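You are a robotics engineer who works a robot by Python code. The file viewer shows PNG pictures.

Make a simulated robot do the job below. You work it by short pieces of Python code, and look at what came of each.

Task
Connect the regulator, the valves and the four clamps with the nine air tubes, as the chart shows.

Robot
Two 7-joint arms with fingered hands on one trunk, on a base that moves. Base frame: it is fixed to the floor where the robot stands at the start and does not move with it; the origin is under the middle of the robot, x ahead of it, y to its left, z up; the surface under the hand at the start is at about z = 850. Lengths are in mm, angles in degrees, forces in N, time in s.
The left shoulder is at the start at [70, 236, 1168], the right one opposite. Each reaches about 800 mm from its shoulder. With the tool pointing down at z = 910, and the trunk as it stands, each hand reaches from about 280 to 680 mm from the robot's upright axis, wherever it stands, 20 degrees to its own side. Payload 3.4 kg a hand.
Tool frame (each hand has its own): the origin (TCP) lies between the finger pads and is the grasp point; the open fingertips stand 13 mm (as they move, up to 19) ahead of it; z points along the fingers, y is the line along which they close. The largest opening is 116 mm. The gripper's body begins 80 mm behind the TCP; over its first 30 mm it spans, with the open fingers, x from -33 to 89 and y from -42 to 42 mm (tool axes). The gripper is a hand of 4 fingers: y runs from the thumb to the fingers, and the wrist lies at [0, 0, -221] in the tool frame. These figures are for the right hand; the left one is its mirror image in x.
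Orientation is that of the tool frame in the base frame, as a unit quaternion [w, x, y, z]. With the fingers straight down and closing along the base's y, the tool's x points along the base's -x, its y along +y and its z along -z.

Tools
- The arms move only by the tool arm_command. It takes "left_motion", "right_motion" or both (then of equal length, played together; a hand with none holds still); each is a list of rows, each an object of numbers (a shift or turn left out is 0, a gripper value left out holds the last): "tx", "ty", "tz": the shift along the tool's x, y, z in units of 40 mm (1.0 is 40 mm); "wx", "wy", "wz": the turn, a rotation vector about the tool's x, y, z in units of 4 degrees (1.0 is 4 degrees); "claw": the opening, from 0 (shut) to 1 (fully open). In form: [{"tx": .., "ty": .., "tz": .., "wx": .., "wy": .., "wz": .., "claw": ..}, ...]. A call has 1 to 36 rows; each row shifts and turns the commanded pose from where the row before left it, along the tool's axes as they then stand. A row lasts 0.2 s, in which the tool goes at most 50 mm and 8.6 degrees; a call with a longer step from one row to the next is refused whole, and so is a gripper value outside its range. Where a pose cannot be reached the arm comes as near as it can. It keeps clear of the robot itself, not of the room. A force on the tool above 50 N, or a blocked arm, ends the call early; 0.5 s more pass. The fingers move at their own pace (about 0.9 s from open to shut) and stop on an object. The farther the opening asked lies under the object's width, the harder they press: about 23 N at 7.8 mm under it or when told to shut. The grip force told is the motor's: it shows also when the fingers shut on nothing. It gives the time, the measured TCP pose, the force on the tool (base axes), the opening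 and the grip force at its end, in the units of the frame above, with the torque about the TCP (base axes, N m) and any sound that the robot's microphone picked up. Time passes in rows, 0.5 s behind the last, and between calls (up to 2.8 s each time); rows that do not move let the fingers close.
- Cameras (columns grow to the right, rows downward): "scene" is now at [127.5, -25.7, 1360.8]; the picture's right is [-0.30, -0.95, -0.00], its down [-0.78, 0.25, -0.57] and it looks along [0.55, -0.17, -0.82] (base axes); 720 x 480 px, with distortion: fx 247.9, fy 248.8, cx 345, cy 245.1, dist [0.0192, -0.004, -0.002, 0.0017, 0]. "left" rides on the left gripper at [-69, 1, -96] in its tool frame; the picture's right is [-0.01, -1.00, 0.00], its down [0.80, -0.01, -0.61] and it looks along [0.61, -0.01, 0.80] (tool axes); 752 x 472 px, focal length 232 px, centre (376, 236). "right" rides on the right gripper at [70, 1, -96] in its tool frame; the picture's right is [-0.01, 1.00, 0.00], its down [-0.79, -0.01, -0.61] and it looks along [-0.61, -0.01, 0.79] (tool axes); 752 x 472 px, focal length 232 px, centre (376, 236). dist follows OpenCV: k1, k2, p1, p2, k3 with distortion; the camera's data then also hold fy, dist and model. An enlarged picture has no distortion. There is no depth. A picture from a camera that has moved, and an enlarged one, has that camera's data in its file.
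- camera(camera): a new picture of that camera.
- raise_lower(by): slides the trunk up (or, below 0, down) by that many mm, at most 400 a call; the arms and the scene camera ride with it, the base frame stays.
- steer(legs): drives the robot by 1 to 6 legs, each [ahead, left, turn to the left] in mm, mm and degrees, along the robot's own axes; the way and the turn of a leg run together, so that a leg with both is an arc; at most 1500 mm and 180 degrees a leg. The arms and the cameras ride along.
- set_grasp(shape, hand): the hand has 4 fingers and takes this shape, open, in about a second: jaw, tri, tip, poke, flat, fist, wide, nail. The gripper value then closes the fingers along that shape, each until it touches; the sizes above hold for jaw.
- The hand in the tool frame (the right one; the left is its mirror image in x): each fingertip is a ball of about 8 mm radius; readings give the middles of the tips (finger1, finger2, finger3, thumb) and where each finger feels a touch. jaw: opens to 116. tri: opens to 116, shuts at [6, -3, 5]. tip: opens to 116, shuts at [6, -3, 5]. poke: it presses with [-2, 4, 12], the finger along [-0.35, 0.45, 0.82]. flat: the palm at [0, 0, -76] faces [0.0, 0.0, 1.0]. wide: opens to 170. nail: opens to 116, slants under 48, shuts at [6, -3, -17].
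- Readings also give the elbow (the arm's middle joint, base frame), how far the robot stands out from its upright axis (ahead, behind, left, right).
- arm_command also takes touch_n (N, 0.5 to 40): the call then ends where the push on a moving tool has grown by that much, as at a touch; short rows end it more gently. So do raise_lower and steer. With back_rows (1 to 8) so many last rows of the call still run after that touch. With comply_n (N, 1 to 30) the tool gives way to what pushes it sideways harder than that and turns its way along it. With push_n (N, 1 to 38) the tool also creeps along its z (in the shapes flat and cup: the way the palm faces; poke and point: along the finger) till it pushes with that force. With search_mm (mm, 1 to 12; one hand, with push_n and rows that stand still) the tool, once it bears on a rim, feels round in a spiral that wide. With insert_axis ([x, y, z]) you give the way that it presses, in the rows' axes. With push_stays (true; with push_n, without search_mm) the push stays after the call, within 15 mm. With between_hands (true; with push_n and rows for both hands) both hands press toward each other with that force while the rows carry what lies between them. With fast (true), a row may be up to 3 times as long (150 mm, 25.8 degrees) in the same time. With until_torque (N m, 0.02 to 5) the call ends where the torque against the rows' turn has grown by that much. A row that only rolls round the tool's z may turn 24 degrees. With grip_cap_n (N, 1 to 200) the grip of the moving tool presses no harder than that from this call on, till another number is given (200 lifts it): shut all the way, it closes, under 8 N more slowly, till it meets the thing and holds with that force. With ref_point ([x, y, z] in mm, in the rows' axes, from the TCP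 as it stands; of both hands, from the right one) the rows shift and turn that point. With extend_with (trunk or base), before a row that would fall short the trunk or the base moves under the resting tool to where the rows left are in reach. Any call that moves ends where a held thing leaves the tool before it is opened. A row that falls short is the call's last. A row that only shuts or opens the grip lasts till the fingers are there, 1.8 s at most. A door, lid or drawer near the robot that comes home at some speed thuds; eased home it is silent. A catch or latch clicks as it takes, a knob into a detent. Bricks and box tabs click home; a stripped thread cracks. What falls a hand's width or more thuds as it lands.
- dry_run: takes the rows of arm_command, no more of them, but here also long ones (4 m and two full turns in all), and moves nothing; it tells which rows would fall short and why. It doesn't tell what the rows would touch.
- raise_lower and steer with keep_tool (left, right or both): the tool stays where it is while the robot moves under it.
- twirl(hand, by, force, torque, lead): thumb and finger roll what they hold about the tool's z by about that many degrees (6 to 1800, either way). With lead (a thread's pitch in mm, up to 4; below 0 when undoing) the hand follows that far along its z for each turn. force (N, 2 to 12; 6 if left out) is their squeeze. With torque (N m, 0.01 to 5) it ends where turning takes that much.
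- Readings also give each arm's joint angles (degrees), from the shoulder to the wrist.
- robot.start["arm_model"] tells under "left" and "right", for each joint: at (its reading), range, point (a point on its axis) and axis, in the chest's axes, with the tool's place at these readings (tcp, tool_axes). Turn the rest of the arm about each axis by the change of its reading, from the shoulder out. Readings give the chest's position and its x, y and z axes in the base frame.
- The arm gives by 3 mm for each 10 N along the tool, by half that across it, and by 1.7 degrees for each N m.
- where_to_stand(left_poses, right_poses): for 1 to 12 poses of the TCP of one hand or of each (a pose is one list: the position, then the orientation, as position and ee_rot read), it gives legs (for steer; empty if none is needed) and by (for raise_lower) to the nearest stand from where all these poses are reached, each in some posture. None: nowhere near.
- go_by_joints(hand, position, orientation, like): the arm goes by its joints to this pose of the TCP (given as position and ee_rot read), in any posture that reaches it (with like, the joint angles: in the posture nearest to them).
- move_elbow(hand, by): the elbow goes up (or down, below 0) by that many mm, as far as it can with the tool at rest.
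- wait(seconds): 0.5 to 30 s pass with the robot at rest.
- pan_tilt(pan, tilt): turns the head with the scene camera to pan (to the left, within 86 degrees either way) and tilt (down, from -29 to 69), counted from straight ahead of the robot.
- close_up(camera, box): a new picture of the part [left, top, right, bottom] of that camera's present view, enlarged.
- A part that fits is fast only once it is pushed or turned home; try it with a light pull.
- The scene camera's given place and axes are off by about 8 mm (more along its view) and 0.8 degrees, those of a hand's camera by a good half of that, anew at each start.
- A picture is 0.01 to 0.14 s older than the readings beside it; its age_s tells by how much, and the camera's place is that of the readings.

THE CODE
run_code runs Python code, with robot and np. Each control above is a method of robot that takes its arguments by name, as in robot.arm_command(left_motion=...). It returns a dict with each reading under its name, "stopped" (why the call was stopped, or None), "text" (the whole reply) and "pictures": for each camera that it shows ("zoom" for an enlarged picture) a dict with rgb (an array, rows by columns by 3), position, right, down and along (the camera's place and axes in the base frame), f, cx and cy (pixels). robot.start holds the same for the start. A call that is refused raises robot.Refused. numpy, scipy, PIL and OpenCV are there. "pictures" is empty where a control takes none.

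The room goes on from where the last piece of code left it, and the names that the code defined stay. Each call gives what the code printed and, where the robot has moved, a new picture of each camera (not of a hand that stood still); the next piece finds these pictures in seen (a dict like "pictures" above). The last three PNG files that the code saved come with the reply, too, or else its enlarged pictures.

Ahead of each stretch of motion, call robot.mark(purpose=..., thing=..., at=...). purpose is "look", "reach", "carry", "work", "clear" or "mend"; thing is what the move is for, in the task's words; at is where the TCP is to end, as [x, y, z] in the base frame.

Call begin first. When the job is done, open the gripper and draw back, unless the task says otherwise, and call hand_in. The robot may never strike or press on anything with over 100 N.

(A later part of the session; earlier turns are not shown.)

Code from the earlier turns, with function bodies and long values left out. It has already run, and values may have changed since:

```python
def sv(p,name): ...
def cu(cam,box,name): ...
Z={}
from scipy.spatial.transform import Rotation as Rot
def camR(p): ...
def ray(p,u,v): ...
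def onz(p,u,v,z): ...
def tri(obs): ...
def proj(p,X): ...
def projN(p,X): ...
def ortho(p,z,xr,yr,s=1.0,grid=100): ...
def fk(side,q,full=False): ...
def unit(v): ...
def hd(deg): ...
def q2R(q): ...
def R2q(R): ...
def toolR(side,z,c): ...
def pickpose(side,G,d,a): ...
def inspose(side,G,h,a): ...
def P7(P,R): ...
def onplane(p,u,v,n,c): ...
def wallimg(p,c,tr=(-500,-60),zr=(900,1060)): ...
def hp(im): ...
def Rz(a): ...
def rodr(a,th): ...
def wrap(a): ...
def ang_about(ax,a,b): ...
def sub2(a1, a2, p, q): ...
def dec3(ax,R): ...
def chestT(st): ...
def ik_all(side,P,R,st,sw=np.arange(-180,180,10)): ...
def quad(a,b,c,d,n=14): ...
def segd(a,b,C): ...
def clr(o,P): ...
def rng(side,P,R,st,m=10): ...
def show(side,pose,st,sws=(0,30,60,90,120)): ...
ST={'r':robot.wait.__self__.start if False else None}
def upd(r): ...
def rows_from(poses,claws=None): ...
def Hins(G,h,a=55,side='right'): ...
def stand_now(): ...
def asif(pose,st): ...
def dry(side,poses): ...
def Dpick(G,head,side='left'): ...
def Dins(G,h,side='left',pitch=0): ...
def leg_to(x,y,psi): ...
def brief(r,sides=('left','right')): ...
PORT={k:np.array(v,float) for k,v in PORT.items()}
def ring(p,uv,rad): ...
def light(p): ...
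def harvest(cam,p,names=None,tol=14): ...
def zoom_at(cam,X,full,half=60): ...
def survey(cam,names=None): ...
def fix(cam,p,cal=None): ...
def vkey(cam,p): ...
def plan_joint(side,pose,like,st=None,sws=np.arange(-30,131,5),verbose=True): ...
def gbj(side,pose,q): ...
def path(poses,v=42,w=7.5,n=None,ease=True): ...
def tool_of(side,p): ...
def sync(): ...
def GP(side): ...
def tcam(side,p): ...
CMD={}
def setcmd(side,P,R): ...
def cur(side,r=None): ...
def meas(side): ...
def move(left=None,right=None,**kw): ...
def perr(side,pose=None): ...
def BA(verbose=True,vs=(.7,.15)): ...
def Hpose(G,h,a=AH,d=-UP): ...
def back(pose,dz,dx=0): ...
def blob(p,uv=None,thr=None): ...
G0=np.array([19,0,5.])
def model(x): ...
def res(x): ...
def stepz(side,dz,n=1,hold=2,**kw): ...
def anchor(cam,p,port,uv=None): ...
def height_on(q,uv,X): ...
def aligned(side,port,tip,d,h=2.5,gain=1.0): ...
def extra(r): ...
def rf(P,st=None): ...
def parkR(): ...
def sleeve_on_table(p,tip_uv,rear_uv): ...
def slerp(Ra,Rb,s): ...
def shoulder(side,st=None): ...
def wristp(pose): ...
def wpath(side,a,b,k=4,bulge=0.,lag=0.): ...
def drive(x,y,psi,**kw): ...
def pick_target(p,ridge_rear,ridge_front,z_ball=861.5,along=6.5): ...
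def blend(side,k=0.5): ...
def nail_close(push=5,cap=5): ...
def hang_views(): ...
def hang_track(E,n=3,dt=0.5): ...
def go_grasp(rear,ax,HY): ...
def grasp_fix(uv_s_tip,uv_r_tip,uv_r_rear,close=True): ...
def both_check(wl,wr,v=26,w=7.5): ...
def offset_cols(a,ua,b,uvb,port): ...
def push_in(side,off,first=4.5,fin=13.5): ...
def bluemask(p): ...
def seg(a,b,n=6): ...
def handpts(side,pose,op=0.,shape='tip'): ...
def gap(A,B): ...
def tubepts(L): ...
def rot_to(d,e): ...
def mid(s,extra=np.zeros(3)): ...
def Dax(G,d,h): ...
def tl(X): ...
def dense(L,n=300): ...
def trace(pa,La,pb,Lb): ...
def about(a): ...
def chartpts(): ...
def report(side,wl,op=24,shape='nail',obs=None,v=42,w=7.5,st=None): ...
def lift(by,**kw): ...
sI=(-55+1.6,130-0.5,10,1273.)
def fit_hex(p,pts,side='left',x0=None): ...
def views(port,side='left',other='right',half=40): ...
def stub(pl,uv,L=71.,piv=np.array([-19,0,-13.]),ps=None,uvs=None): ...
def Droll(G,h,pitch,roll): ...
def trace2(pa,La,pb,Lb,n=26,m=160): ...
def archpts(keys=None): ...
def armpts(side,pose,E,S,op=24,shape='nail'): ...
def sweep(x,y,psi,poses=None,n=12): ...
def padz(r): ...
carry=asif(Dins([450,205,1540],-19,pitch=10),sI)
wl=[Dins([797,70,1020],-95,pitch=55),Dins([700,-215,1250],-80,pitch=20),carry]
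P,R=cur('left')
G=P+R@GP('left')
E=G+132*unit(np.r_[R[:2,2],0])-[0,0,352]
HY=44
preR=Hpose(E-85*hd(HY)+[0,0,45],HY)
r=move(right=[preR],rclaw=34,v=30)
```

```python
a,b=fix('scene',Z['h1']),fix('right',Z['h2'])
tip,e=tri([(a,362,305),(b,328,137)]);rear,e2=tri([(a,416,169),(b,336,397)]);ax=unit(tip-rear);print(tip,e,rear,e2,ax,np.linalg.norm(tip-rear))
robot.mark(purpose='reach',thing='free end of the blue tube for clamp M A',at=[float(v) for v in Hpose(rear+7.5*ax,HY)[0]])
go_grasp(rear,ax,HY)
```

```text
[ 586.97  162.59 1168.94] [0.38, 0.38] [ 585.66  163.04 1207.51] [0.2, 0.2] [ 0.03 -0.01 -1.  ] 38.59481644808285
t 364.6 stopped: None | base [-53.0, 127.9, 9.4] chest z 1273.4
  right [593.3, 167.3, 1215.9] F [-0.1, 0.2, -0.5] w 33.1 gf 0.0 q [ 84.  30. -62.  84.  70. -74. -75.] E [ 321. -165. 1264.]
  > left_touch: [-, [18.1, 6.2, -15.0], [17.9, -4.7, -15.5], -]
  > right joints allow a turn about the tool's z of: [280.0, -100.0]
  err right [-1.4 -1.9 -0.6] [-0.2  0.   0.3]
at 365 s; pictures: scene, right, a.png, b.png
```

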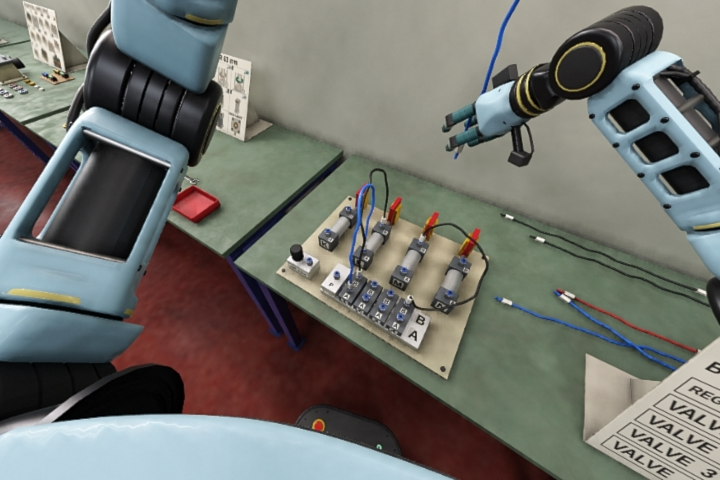

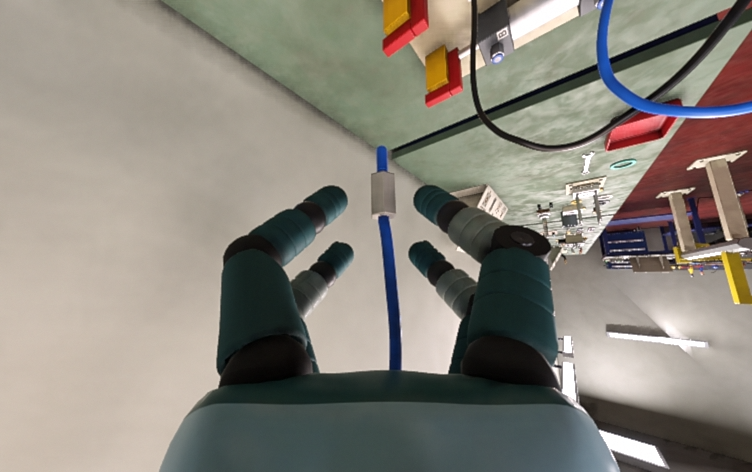

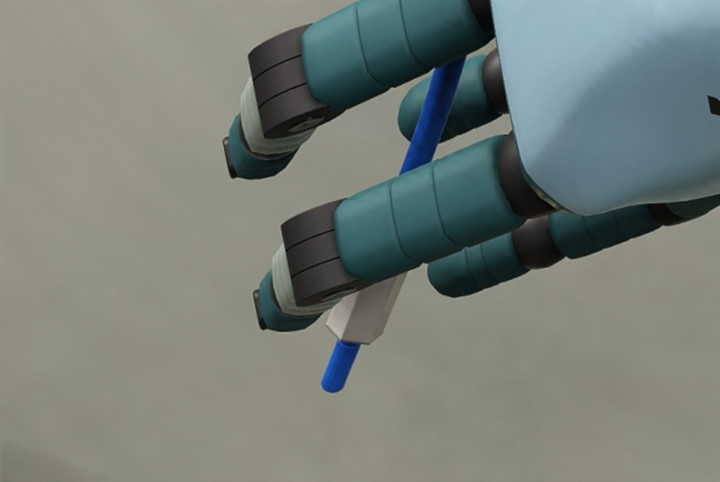

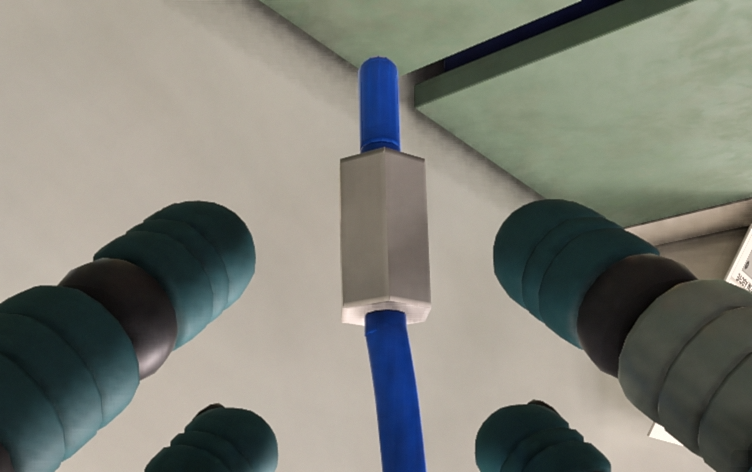

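```python
grasp_fix((332,387),(378,63),(386,313))
```

```text
ahead by size -0.6 by two views 1.6 [0.49, 0.49]
rear at -8.1 shift [-0.24  0.88  0.07]
8.1 7.2 [[16.7, 7.8, 4.9], None, None, [19.8, -5.3, 3.7]]
t 367.5 stopped: None | base [-53.0, 127.9, 9.4] chest z 1273.4
  right [593.0, 170.8, 1216.6] F [0.4, 0.1, -0.6] w 8.1 gf 22.8 q [ 84.  30. -62.  85.  70. -74. -74.] E [ 321. -165. 1264.]
  > left_touch: [-, [17.9, 7.0, -15.1], [17.5, -5.1, -14.8], -]
  > right_touch: [[18.3, 7.1, 5.0], -, -, [19.5, -5.1, 3.6]]
  > right joints allow a turn about the tool's z of: [280.0, -100.0]
at 368 s; pictures: scene, right, a.png, b.png
```

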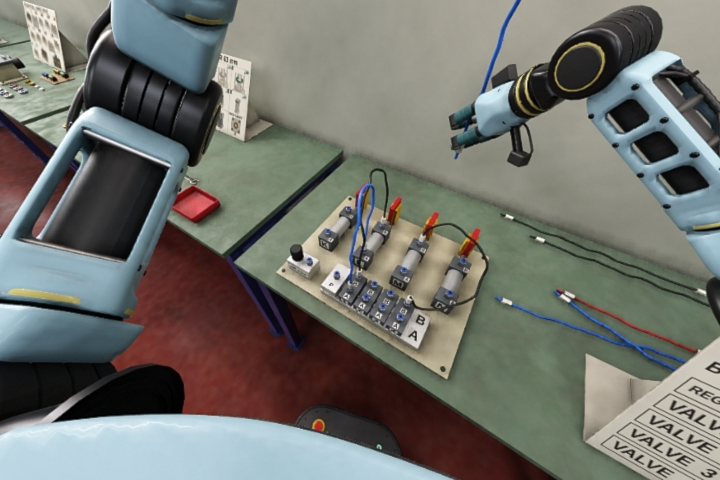

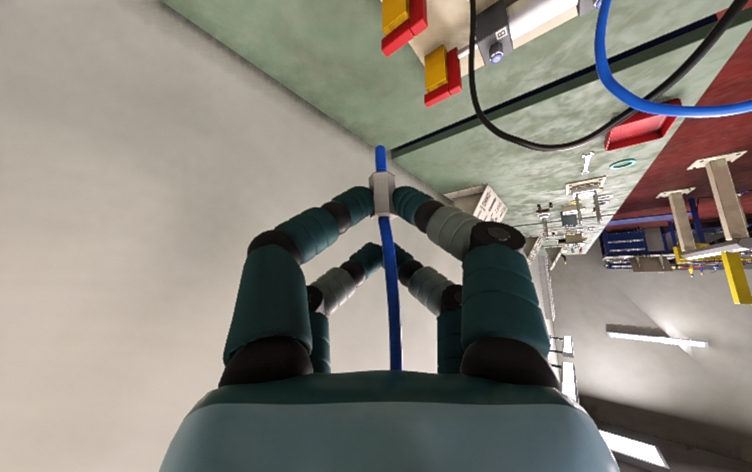

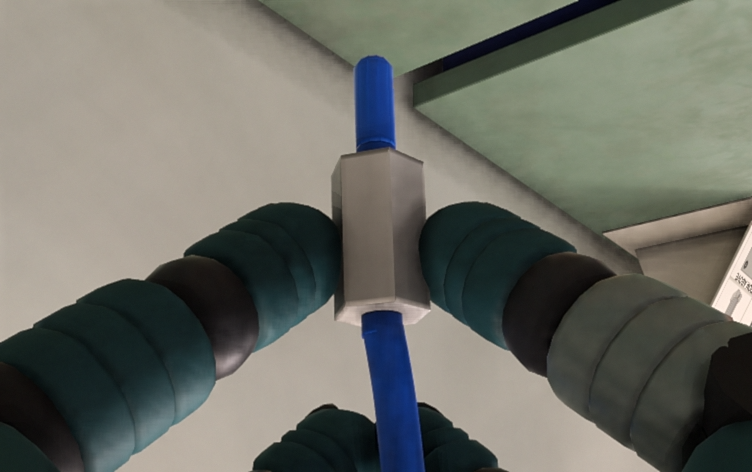

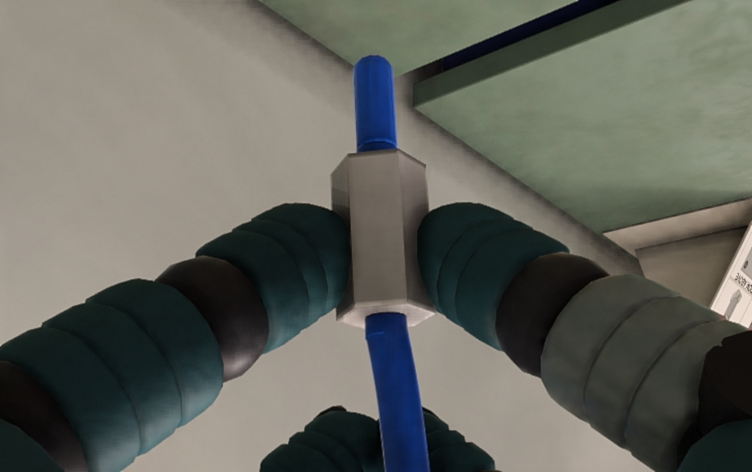

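```python
def dists(wl,wr,v=26,w=7.5):
    a,b=[cur('left')]+wl,[cur('right')]+wr;N=max(len(path(x,v,w))-1 for x in (a,b))
    out=[]
    for (P,R),(Q,S) in zip(path(a,v,w,n=N),path(b,v,w,n=N)):
        d=Q+S@G0-P-R@GP('left');out.append((int(np.linalg.norm(d)),int(np.degrees(np.arctan2(d[2],np.linalg.norm(d[:2]))))))
    print(out)
wl=[Dins([365,172,1385],-14,pitch=2),Dins([312,150,1190],-9,pitch=-2)]
wr=[Hpose([640,135,1150],46),Hpose([668,105,1150],48)]
dists(wl,wr);print(both_check(wl,wr),[np.linalg.norm(wristp(p)-shoulder('left')).round() for p in wl],[np.linalg.norm(wristp(p)-shoulder('right')).round() for p in wr]);move(left=wl,right=wr,v=26,dryonly=True)
```

```text
[(373, -67), (369, -65), (364, -62), (359, -58), (354, -55), (351, -51), (348, -47), (345, -43), (343, -39), (342, -35), (342, -30), (343, -26), (345, -21), (348, -17), (352, -12), (358, -8), (361, -6)]
ends apart max 374 hands apart min 124
True [np.float64(280.0), np.float64(245.0)] [np.float64(507.0), np.float64(531.0)]
16 rows; every row is in reach
left fingertips at the last pose, as now bent (base frame): [[313.0, 158.0, 1227.0], [314.0, 161.0, 1189.0], [311.0, 139.0, 1189.0], [311.0, 143.0, 1227.0]]
right fingertips at the last pose, as now bent (base frame): [[658.0, 113.0, 1151.0], [682.0, 129.0, 1177.0], [689.0, 122.0, 1177.0], [674.0, 98.0, 1152.0]]
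at 368 s; pictures: scene
```

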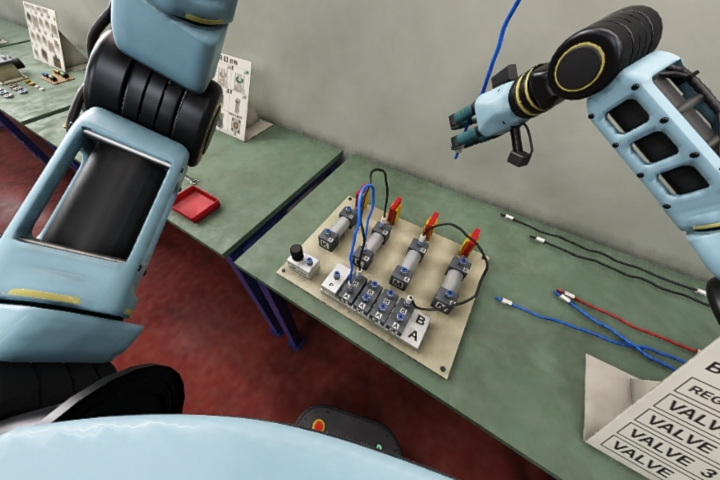

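```python
wl=[Dins([365,168,1385],-14,pitch=2),Dins([320,143,1190],-9,pitch=-2)]
wr=[Hpose([655,128,1138],46),Hpose([680,98,1145],48)]
dists(wl,wr)
robot.mark(purpose='carry',thing='blue tube end to valve 4 port A',at=[float(v) for v in Dins(PORT['4A']+[0,0,42],-7,pitch=8)[0]])
r=move(left=wl,right=wr,v=26);brief(r);print(r['left_fingertips'])
Z['p']=cu('left',[356,250,406,320],'a.png')
```

```text
[(373, -67), (370, -65), (366, -62), (363, -58), (361, -55), (358, -51), (357, -47), (355, -44), (353, -40), (352, -36), (353, -32), (353, -27), (355, -23), (357, -18), (360, -13), (363, -9), (365, -7)]
t 372.0 stopped: None | base [-53.0, 127.9, 9.4] chest z 1274.1
  left [337.9, 141.2, 1207.5] F [-0.1, -0.5, -0.3] w 1.6 gf 5.0 q [ 41.  15. -83. 140. -43. -91. 151.] E [ 144.  451. 1071.]
  right [686.9, 105.4, 1161.4] F [0.3, -0.2, 0.0] w 8.4 gf 23.3 q [  82.   26.  -60.   56.   79.  -66. -105.] E [ 323. -146. 1252.]
  > left_touch: [-, [18.3, 5.3, -16.1], [17.7, -5.5, -15.4], -]
  > right_touch: [[18.3, 6.9, 4.4], -, -, [19.3, -4.7, 2.0]]
  > left joints allow a turn about the tool's z of: [320.0, -30.0]
  > right joints allow a turn about the tool's z of: [280.0, -60.0]
[[-18.8, 8.2, -17.8], [18.6, 10.0, -19.0], [18.9, -9.3, -18.4], [-18.1, -7.1, -16.7]]
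at 372 s; pictures: scene, right, left, a.png
```

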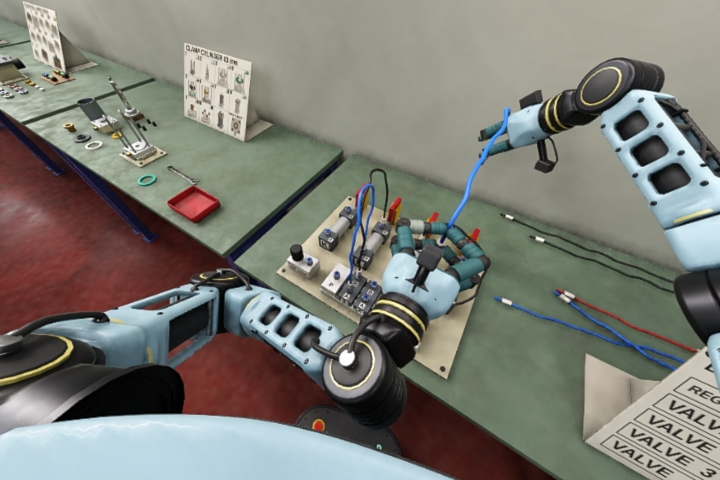

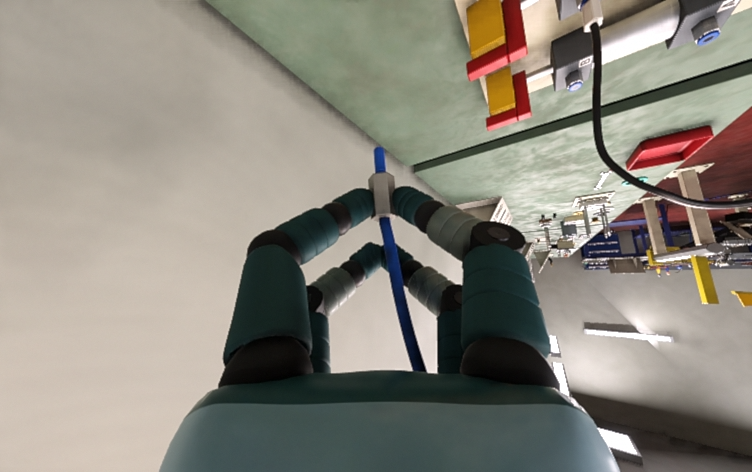

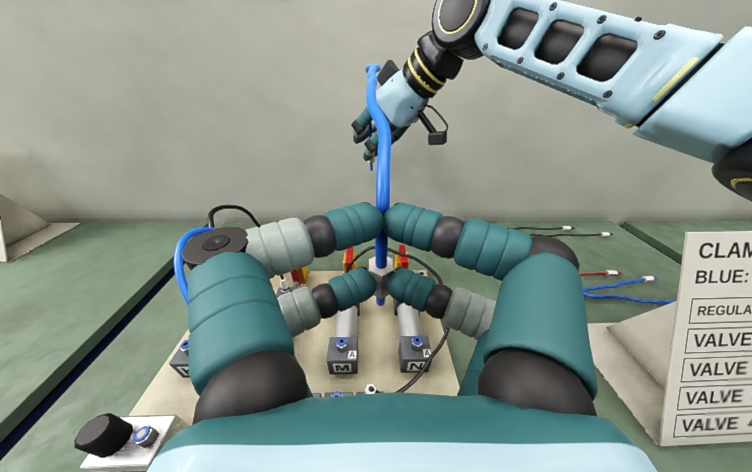

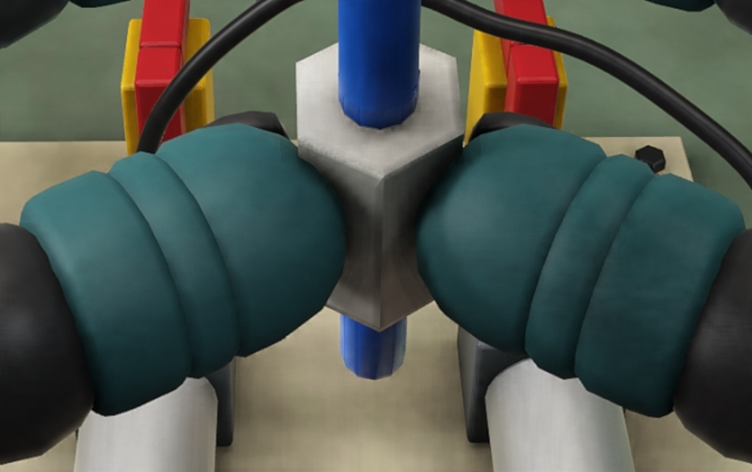

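```python
p=cu('left',[300,55,460,215],'a.png');t=tcam('left',p);im=p['rgb'].astype('f4');m=(im[...,2]-im[...,0])/(im[...,2]+1)
Pt,Rt=tool_of('left',p);G=Pt+Rt@GP('left')
for v in range(440,20,-30):
    row=m[v-1:v+2].mean(0)[300:460];i=np.where(row>0.55)[0]
    if len(i)<3: continue
    w=len(i);u=300+i.mean();o,d=ray(t,u,v);depth=6.0*p['f']/w;X=o+d*depth/(d@t['along']);print(v,w,X.round(),(Pt+Rt@X-G).round())
```

```text
440 39 [-19.   0.  -4.] [12. -2. 38.]
410 35 [-17.  -1.  10.] [26. -5. 36.]
380 34 [-19.  -1.  16.] [32. -6. 39.]
350 35 [-25.  -1.  16.] [32. -6. 45.]
320 37 [-31.   1.  13.] [29. -4. 51.]
290 36 [-34.  -0.  19.] [35. -5. 54.]
260 42 [-43.  -0.   6.] [21. -3. 62.]
230 53 [-51.   2. -13.] [ 2.  2. 70.]
200 50 [-53.   3.  -6.] [ 9.  2. 72.]
170 42 [-53.   4.  13.] [29. -1. 73.]
140 30 [-50.   6.  61.] [76. -6. 71.]
110 25 [-52.   7.  96.] [111. -11.  74.]
80 24 [-57.   6. 109.] [123. -13.  80.]
50 21 [-62.   6. 143.] [157. -18.  85.]
at 372 s; pictures: a.png
```

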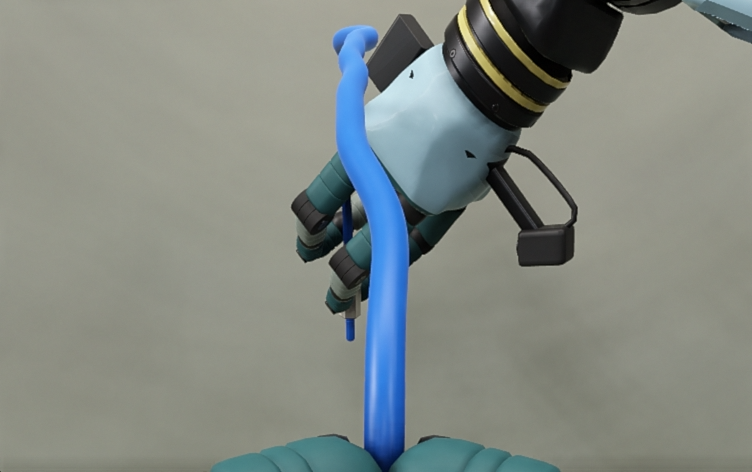

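```python
rt,dt_=fit_hex(Z['p'],[(0,0,381,178),(0,1,463,138),(0,2,457,57),(0,4,296,62),(0,5,297,143),(22,0,381,332),(37.7,None,374,356)])
pit=np.degrees(np.arcsin(dt_[2]));R=Dins([0,0,0],-7,pitch=pit-1)[1];hL=(PORT['4A']+[0,0,8]-R@(rt+37.7*dt_),R)
wl=[Dins([318,147,1060],-8,pitch=3),hL];wr=[Hpose([686,100,1050],42),Hpose([690,102,1000],38)]
dists(wl,wr)
r=move(left=wl,right=wr,v=26,hold=1);brief(r);print(r['left_fingertips']);perr('left')
Z['l']=cu('left',[346,240,416,345],'a.png')
```

```text
rear [  9.6   0.1 -13.8] tip [46.9 -0.8 -8.5] tip fwd tilt 8.1 side tilt -1.4 rms 1.9
[(365, -7), (365, -6), (366, -4), (367, -3), (368, -1), (369, 0), (370, 0), (372, 2), (374, 3), (376, 5), (377, 5)]
t 374.7 stopped: stopped in row 11 (left hand): the held thing left the tool; the commanded pose is now the measured one | base [-53.0, 127.9, 9.5] chest z 1274.3
  left [340.8, 147.4, 984.3] F [1.5, 0.2, -0.1] w 0.5 gf 5.4 q [ 10.  22. -80. 114. -67. -65. 172.] E [  14.  460. 1015.]
  right [698.2, 110.9, 1020.2] F [-1.3, -0.4, 0.1] w 8.5 gf 23.0 q [ 69.  24. -64.  53.  68. -49. -96.] E [ 315. -133. 1193.]
  > left_touch: [-, [19.6, 5.8, -11.6], [20.3, -4.6, -13.3], -]
  > right_touch: [[17.9, 7.2, 4.0], -, -, [19.2, -5.1, 1.9]]
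  > left joints allow a turn about the tool's z of: [360.0, 0.0]
  > right joints allow a turn about the tool's z of: [310.0, -80.0]
  > stopped in row 11 (left hand): the held thing left the tool; the commanded pose is now the measured one
[[-18.9, 6.3, -17.8], [19.2, 9.9, -18.6], [19.8, -10.3, -18.4], [-19.1, -5.5, -17.9]]
  err left [0. 0. 0.] [0. 0. 0.]
at 375 s; pictures: scene, right, left, a.png
```

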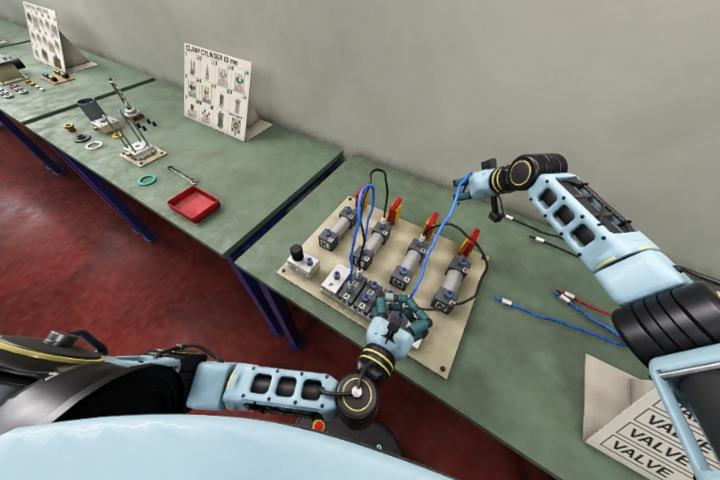

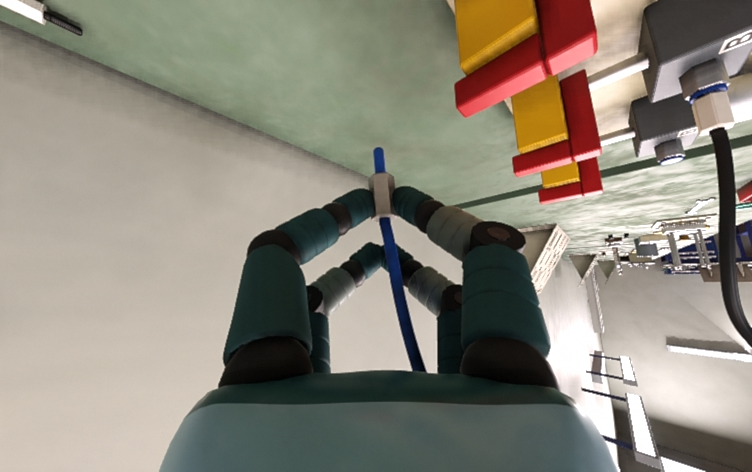

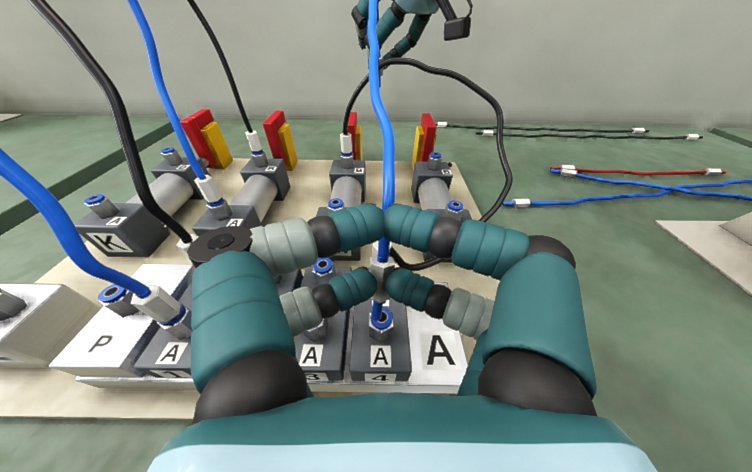

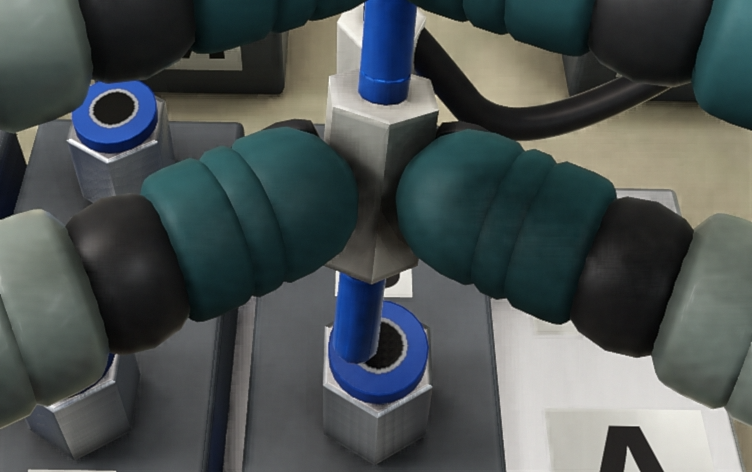

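```python
rt,dt_=fit_hex(Z['l'],[(0,0,388,124),(22,0,374,283),(0,1,438,112),(0,5,327,107),(0,4,331,74),(0,2,432,78),(37.7,None,357,348)],x0=[10,0,-8,0,10,0])
Pt,Rt=tool_of('left',Z['l']);A=anchor('left',Z['l'],'4A',(380,343));sh_=A['position']-fix('left',Z['l'])['position']
tipW=Pt+Rt@(rt+37.7*dt_)+sh_;dW=Rt@dt_;print(sh_,'tip',tipW-PORT['4A'],dW)
Z['l']=cu('left',[346,240,416,345],'a.png')
```

```text
rear [11.  -0.6 -9.3] tip [ 47.6   1.5 -18.1] tip fwd tilt -13.5 side tilt 3.2 rms 1.9
[ 0.03  0.74 -0.07] tip [-6.06  4.08 12.07] [-0.34  0.1  -0.94]
at 375 s; pictures: a.png
```

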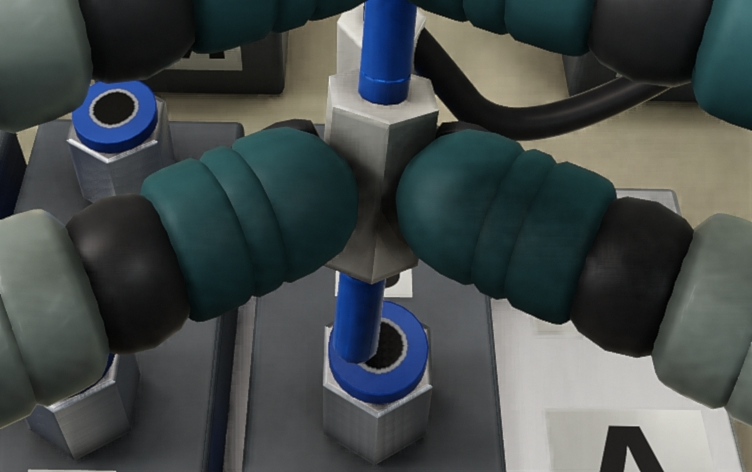

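```python
T=aligned('left','4A',tipW,dW,h=4,gain=0.85);PR,RR=cur('right');TR=(PR+[-34,5,18],RR)
dists([T],[TR],v=8,w=4);move(left=[T],right=[TR],v=8,w=4,dryonly=True)
r=move(left=[T],right=[TR],v=8,w=4,hold=1);brief(r);print(r['left_fingertips']);perr('left')
Z['l']=cu('left',[346,240,416,345],'a.png')
```

```text
[(372, 5), (369, 6), (364, 7), (358, 7), (353, 8), (347, 9), (345, 10)]
6 rows; left hand would fall short: row 3, 4, 5 (row 3: joint 7 at its end (1 is at the shoulder); short by 2.0 mm and 3.0 degrees; another posture of the arm reaches the last pose; with extend_with the robot looks for a place from which the rows are in reach)
left fingertips at the last pose, as now bent (base frame): [[310.0, 156.0, 996.0], [317.0, 158.0, 959.0], [314.0, 138.0, 960.0], [309.0, 144.0, 997.0]]
right fingertips at the last pose, as now bent (base frame): [[648.0, 117.0, 1023.0], [674.0, 129.0, 1049.0], [680.0, 121.0, 1049.0], [662.0, 100.0, 1025.0]]
6 rows; left hand would fall short: row 3, 4, 5 (row 3: joint 7 at its end (1 is at the shoulder); short by 2.0 mm and 3.0 degrees; another posture of the arm reaches the last pose; with extend_with the robot looks for a place from which the rows are in reach)
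left fingertips at the last pose, as now bent (base frame): [[310.0, 156.0, 996.0], [317.0, 158.0, 959.0], [314.0, 138.0, 960.0], [309.0, 144.0, 997.0]]
right fingertips at the last pose, as now bent (base frame): [[648.0, 117.0, 1023.0], [674.0, 129.0, 1049.0], [680.0, 121.0, 1049.0], [662.0, 100.0, 1025.0]]
Traceback (most recent call last):
  File "code209", line 3, in <module>
    r=move(left=[T],right=[TR],v=8,w=4,hold=1);brief(r);print(r['left_fingertips']);perr('left')
  File "code38", line 11, in move
    r=_move(left=left,right=right,**kw)
  File "code25", line 38, in move
    if not dryonly: raise RuntimeError('short')
                    ^^^^^^^^^^^^^^^^^^^^^^^^^^^
RuntimeError: short
at 375 s; pictures: scene
```

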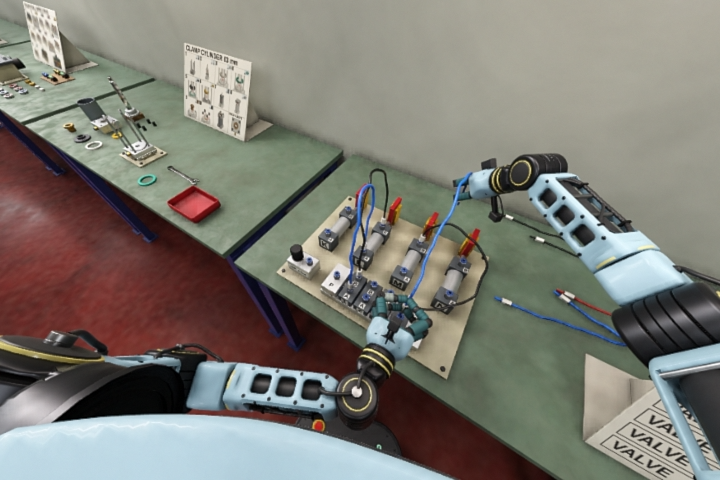

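```python
for yaw in (0,8,-8):
    M=Rz(yaw);c_=PORT['4A'];T2=(c_+M@(T[0]-c_),M@T[1]);print('yaw',yaw)
    for o in ik_all('left',*T2,stand_now(),np.array([-20,-10,0,10,20])):
        if o[1][6]>60: print('  ',o[0],o[1].round())
    for w_ in (4,2): 
        N=max(len(path([cur('left'),T2],8,w_))-1,1);rows=rows_from(path([cur('left'),T2],8,w_,n=N),None);print('  ',N,robot.dry_run(left_motion=rows)['text'].split('\n')[0][:150])
```

```text
yaw 0
   6 left hand would fall short: row 3, 4, 5 (row 3: joint 7 at its end (1 is at the shoulder); short by 2.0 mm and 3.0 degrees; another posture of the arm
   10 every row is in reach
yaw 8
   6 left hand would fall short: row 3, 4, 5 (row 3: joint 7 at its end (1 is at the shoulder); short by 2.0 mm and 4.0 degrees; another posture of the arm
   11 every row is in reach
yaw -8
   6 left hand would fall short: row 3, 4, 5 (row 3: joint 7 at its end (1 is at the shoulder); short by 2.0 mm and 3.0 degrees; another posture of the arm
   11 every row is in reach
at 375 s; pictures: scene
```

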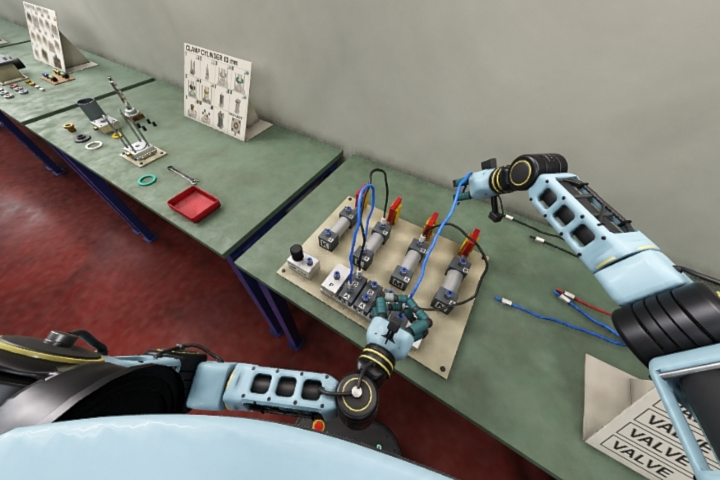

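```python
T=aligned('left','4A',tipW,dW,h=5,gain=0.8)
for o in ik_all('left',*T,stand_now(),np.arange(-70,30,10)):
    if o[1][6]>40: print('  ',o[0],o[1].round(),o[2].round())
r=move(left=[T],right=[TR],v=8,w=2,hold=1);brief(r);print(r['left_fingertips']);perr('left')
Z['l']=cu('left',[346,240,416,345],'a.png')
```

```text
-60 [-41. -18. -28. 102. -19.  29.  79.] [-152.  254. 1066.]
   -50 [-37. -11. -33. 102.   1.  28.  64.] [-149.  285. 1048.]
   -40 [-33.  -5. -38. 102.  21.  29.  49.] [-139.  316. 1033.]
t 377.1 stopped: None | base [-53.0, 127.9, 9.4] chest z 1274.5
  left [337.1, 147.5, 983.2] F [0.2, -0.1, -0.5] w 0.1 gf 4.6 q [-16.  13. -57. 112. -89. -41. 173.] E [ -90.  400. 1007.]
  right [665.3, 115.4, 1038.3] F [0.5, 0.3, 0.2] w 8.5 gf 23.3 q [ 68.  31. -65.  69.  64. -52. -84.] E [ 306. -165. 1192.]
  > left_touch: [-, [18.7, 5.4, -11.0], [18.7, -5.2, -14.5], -]
  > right_touch: [[17.1, 6.9, 4.2], -, -, [19.2, -4.9, 2.0]]
  > left joints allow a turn about the tool's z of: [350.0, 0.0]
  > right joints allow a turn about the tool's z of: [300.0, -90.0]
[[-18.9, 6.3, -17.8], [19.7, 10.2, -17.9], [19.8, -10.3, -18.4], [-19.1, -5.5, -17.9]]
  err left [4.1 0.2 0.8] [ 3.4 12.3 -0.2]
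at 377 s; pictures: scene, right, left, a.png
```

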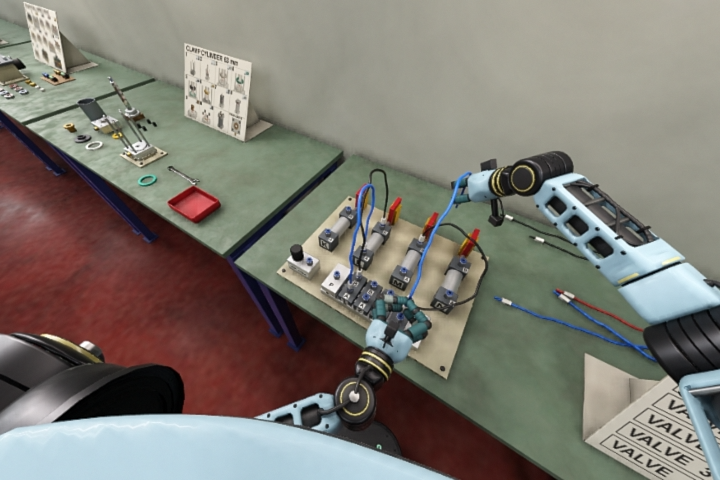

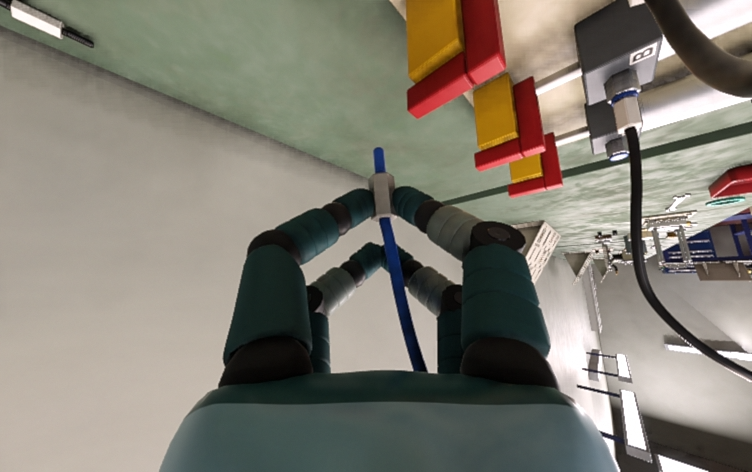

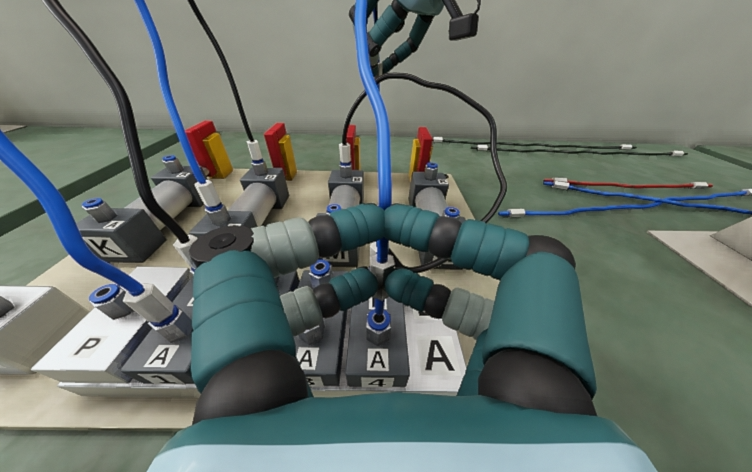

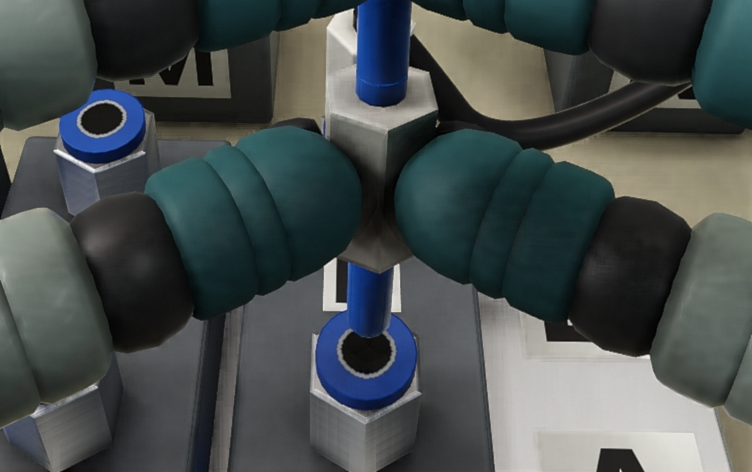

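```python
Z['l']=cu('left',[346,240,416,345],'a.png');Pt,Rt=tool_of('left',Z['l']);print(Pt,np.degrees(Rot.from_matrix(Rt@CMD['left'][1].T).as_rotvec()),Rt)
print(ST['r']['text'])
```

```text
[336.89 147.83 982.72] [ 3.47 12.26 -0.15] [[-0.06  0.12  0.99]
 [-0.    0.99 -0.12]
 [-1.   -0.01 -0.05]]
time: 377.1
left_position: [337.1, 147.5, 983.2]
left_ee_rot: [0.686, 0.041, 0.725, -0.047]
left_ft_force: [0.2, -0.1, -0.5]
left_torque: [0.01, 0.01, 0.03]
left_grip_width: 0.1
left_grip_force: 4.6
left_shape: nail
left_fingertips: [[-18.9, 6.3, -17.8], [19.7, 10.2, -17.9], [19.8, -10.3, -18.4], [-19.1, -5.5, -17.9]]
left_touch: [-, [18.7, 5.4, -11.0], [18.7, -5.2, -14.5], -]
left_joint angles: [-15.9, 12.6, -56.7, 111.9, -88.6, -40.6, 172.9]
left_elbow: [-89.5, 399.8, 1006.6]
right_position: [665.3, 115.4, 1038.3]
right_ee_rot: [0.339, -0.31, 0.88, 0.118]
right_ft_force: [0.5, 0.3, 0.2]
right_torque: [0.02, -0.01, -0.01]
right_grip_width: 8.5
right_grip_force: 23.3
right_shape: tip
right_fingertips: [[18.8, 12.3, 4.9], [-19.7, 4.2, 3.3], [-18.7, -4.8, 2.4], [18.3, -9.7, 3.2]]
right_touch: [[17.1, 6.9, 4.2], -, -, [19.2, -4.9, 2.0]]
right_joint angles: [67.5, 30.6, -65.3, 69.2, 63.5, -52.4, -84.3]
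right_elbow: [306.5, -165.4, 1191.5]
left joints allow a turn about the tool's z of: [350.0, 0.0]
right joints allow a turn about the tool's z of: [300.0, -90.0]
trunk travel left (down, up): [-782.0, 158.0]
robot x, y, heading: [-53.0, 127.9, 9.4]
stands out: [733.0, 263.0, 338.0, 429.0]
chest position: [-50.0, 129.3, 1274.5]
chest axes: [[0.9856, 0.1693, -0.0021], [-0.1693, 0.9856, 0.0007], [0.0021, -0.0003, 1.0]]
head pan, tilt: [15.0, 52.1]
at 377 s; pictures: a.png
```

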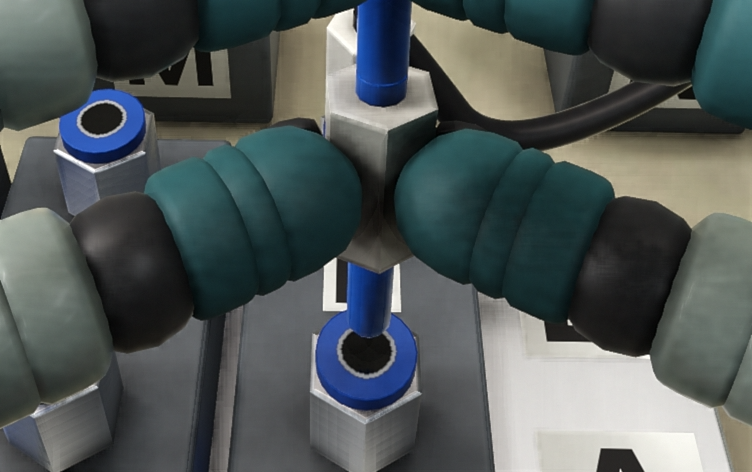

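```python
print(robot.dry_run(left_motion=[{"tz":0.0}])['text'])
ft=np.array(ST['r']['left_fingertips']);print('measured',[(Pt+Rt@f).round() for f in ft]);print('if T',[(CMD['left'][0]+CMD['left'][1]@f).round() for f in ft])
rt,dt_=fit_hex(Z['l'],[(0,0,388,130),(22,0,378,274),(0,1,438,112),(0,5,330,111),(0,4,331,72),(0,2,430,73),(37.7,None,369,323)],x0=[10,0,-8,0,10,0])
A=anchor('left',Z['l'],'4A',(366.5,352));sh_=A['position']-fix('left',Z['l'])['position']
tipW=Pt+Rt@(rt+37.7*dt_)+sh_;dW=Rt@dt_;print(sh_,'tip',tipW-PORT['4A'],dW)
```

```text
every row is in reach
left fingertips at the last pose, as now bent (base frame): [[321.0, 155.0, 1003.0], [319.0, 159.0, 965.0], [316.0, 139.0, 965.0], [320.0, 143.0, 1003.0]]
measured [array([ 321.,  156., 1002.]), array([319., 160., 964.]), array([316., 140., 964.]), array([ 320.,  145., 1003.])]
if T [array([313., 157., 998.]), array([320., 158., 960.]), array([317., 138., 960.]), array([312., 145., 998.])]
rear [11.4 -0.6 -8.9] tip [ 48.7   0.1 -13.7] tip fwd tilt -7.3 side tilt 1.1 rms 1.2
[0.52 0.1  0.28] tip [-1.42  0.22 10.16] [-0.18  0.03 -0.98]
at 377 s; pictures: scene
```

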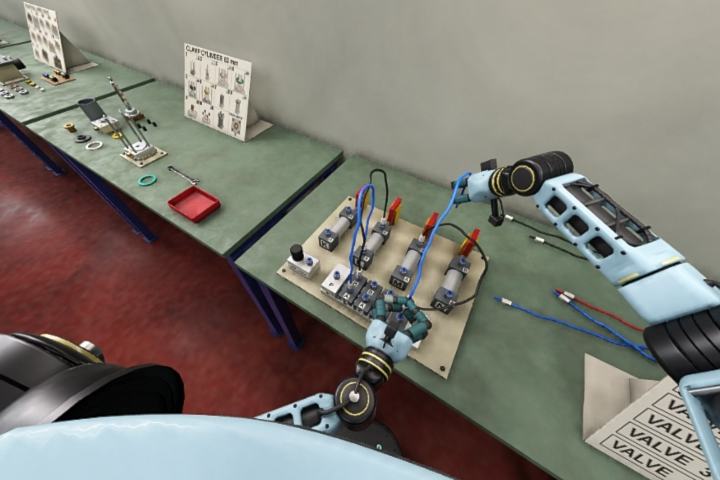

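```python
CMD['left']=(0.5*(Pt+meas('left')[0]),Rt)
for h in (5,-7,-15,-25):
    for pit in (3,8):
        s_=ik_all('left',*Dins(PORT['4A']+[-6,0,15],h,pitch=pit),stand_now(),np.array([-30,-20,-10,0,10]))
        print(h,pit,[(int(o[0]),int(o[1][5]),int(o[1][6])) for o in s_ if o[1][5]<0])
print([(int(o[0]),o[1].round(),o[2].round()) for o in ik_all('left',*CMD['left'],stand_now(),np.array([-20,-15,-10])) if o[1][5]<0])
```

```text
5 3 []
5 8 []
-7 3 []
-7 8 [(-30, -25, 167), (-20, -33, 167), (-10, -41, 168), (0, -48, 170)]
-15 3 [(-30, -12, -166)]
-15 8 [(-30, -12, 156), (-20, -20, 160), (-10, -28, 163), (0, -36, 167), (10, -43, 170)]
-25 3 [(-30, -7, -30), (-20, -2, -126)]
-25 8 [(-30, -8, 32), (-20, -6, 97), (-10, -11, 139), (0, -18, 154), (10, -25, 163)]
[]
at 377 s; pictures: none, as the robot has not moved
```

```python
P,R=cur('left');piv=np.array([19,0,-10.5]);R2=Dins([0,0,0],-7,pitch=10)[1];T=(P+R@piv+[-2,0,-3]-R2@piv,R2)
PR,RR=cur('right');TR=(PR+[-26,4,50],RR)
r=move(left=[T],right=[TR],v=12,w=2.5,hold=1);brief(r);print(r['left_fingertips']);perr('left')
Z['l']=cu('left',[346,240,416,345],'a.png')
```

```text
t 378.7 stopped: None | base [-53.0, 127.9, 9.4] chest z 1274.5
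  left [336.2, 145.8, 978.9] F [0.6, -0.1, 0.5] w 0.1 gf 4.9 q [-18.  10. -55. 116. -76. -40. 157.] E [ -97.  391. 1010.]
  right [638.4, 118.0, 1086.8] F [0.3, 0.4, 0.0] w 8.5 gf 23.2 q [ 70.  35. -64.  80.  62. -60. -78.] E [ 306. -185. 1204.]
  > left_touch: [-, [19.0, 6.3, -11.8], [18.2, -4.0, -13.9], -]
  > right_touch: [[17.8, 6.9, 3.8], -, -, [19.3, -5.6, 2.6]]
  > left joints allow a turn about the tool's z of: [360.0, -20.0]
  > right joints allow a turn about the tool's z of: [290.0, -100.0]
[[-18.9, 6.3, -17.8], [19.7, 10.2, -17.9], [19.8, -10.3, -18.4], [-19.1, -5.5, -17.9]]
  err left [-0.9 -1.4  0.5] [ 0.2 -0.1 -0.2]
at 379 s; pictures: scene, right, left, a.png
```

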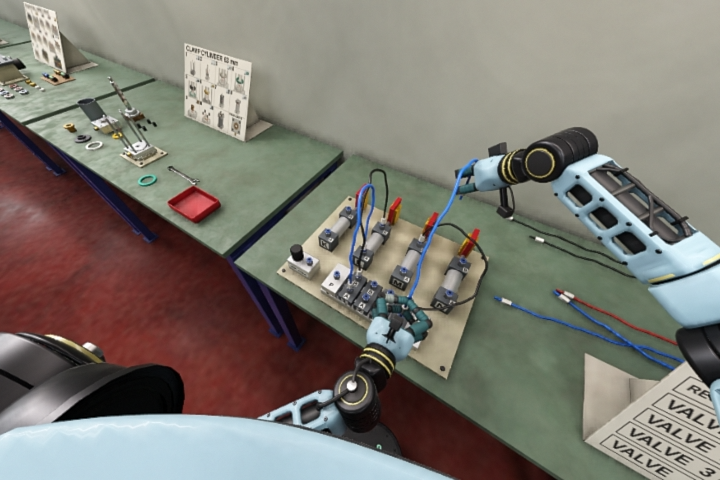

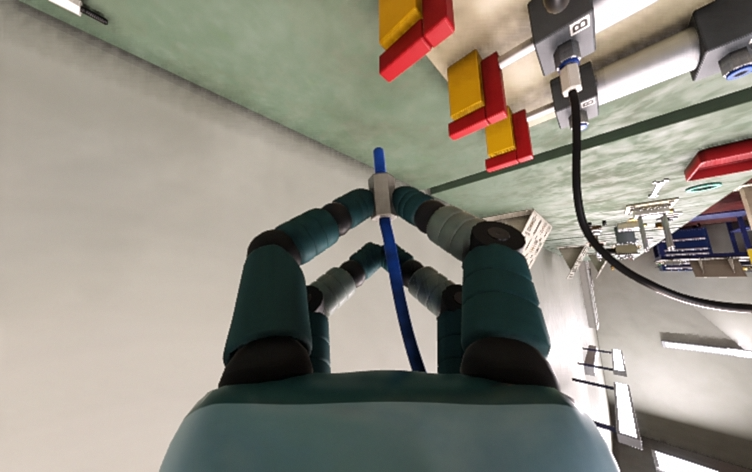

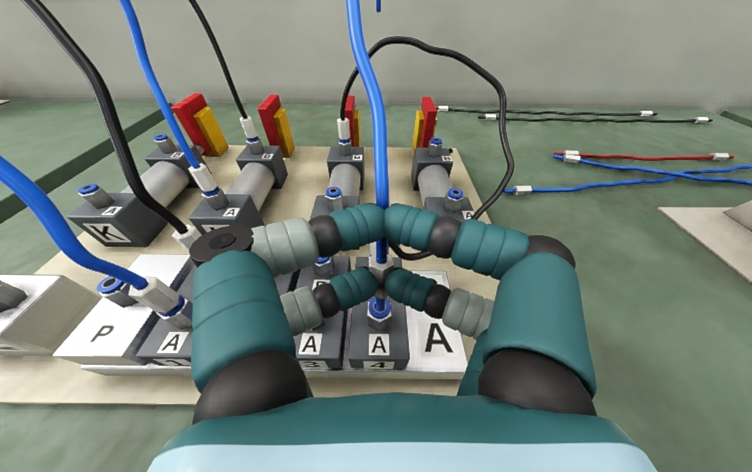

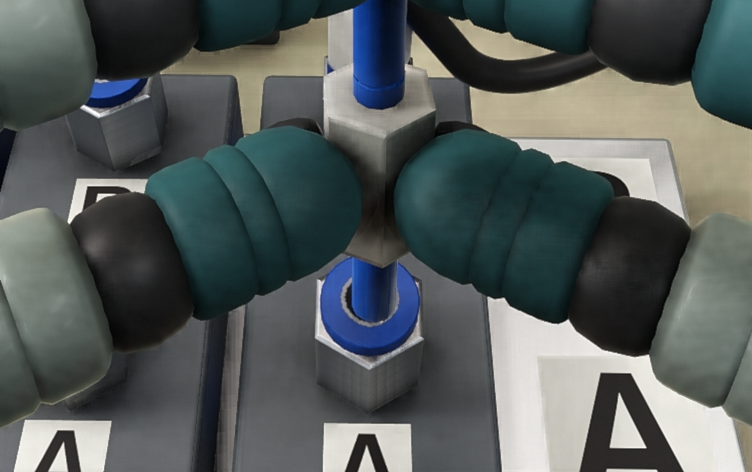

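```python
def meas_left(port,pts,ring_uv,x0=None):
    rt,dt_=fit_hex(Z['l'],pts,x0=x0 or [10,0,-12,0,0,0]);Pt,Rt=tool_of('left',Z['l'])
    A=anchor('left',Z['l'],port,ring_uv);sh_=A['position']-fix('left',Z['l'])['position']
    tipW=Pt+Rt@(rt+37.7*dt_)+sh_;dW=Rt@dt_;print('anchor shift',sh_,'tip',tipW-PORT[port],'dir',dW,'tilt',np.degrees(np.arccos(-dW[2])).round(1));return tipW,dW
tipW,dW=meas_left('4A',[(0,0,386,135),(22,0,385,267),(0,1,436,113),(0,5,324,116),(0,4,325,76),(0,2,427,72),(37.7,None,375,306)],(370,299))
```

```text
rear [11.2 -0.2 -9.4] tip [ 48.8  -0.9 -11.1] tip fwd tilt -2.5 side tilt -1.1 rms 1.6
anchor shift [ 0.54 -0.66  0.31] tip [-4.16 -0.13  6.84] dir [-0.22  0.01 -0.98] tilt 12.6
at 379 s; pictures: none, as the robot has not moved
```

```python
blend('left');P,R=cur('left');off=tipW-PORT['4A'];P1=P-off+[0.3,0,1.5];P2=P1+4.0*dW
robot.mark(purpose='work',thing='blue tube end into valve 4 port A',at=[float(v) for v in P2+[-5,0,-12]])
r=move(left=[(P1,R),(P2,R)],v=2.5,touch_n=3.5,check=False,hold=2);print(r['stopped'],r['left_position'],r.get('left_mean force'),r['left_ft_force'],r.get('left_touch'))
Z['l']=cu('left',[346,240,416,345],'a.png')
```

```text
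None [341.8, 147.2, 968.6] [0.08, 0.13, -0.37] [0.1, 0.8, 0.3] None
at 381 s; pictures: scene, left, a.png
```

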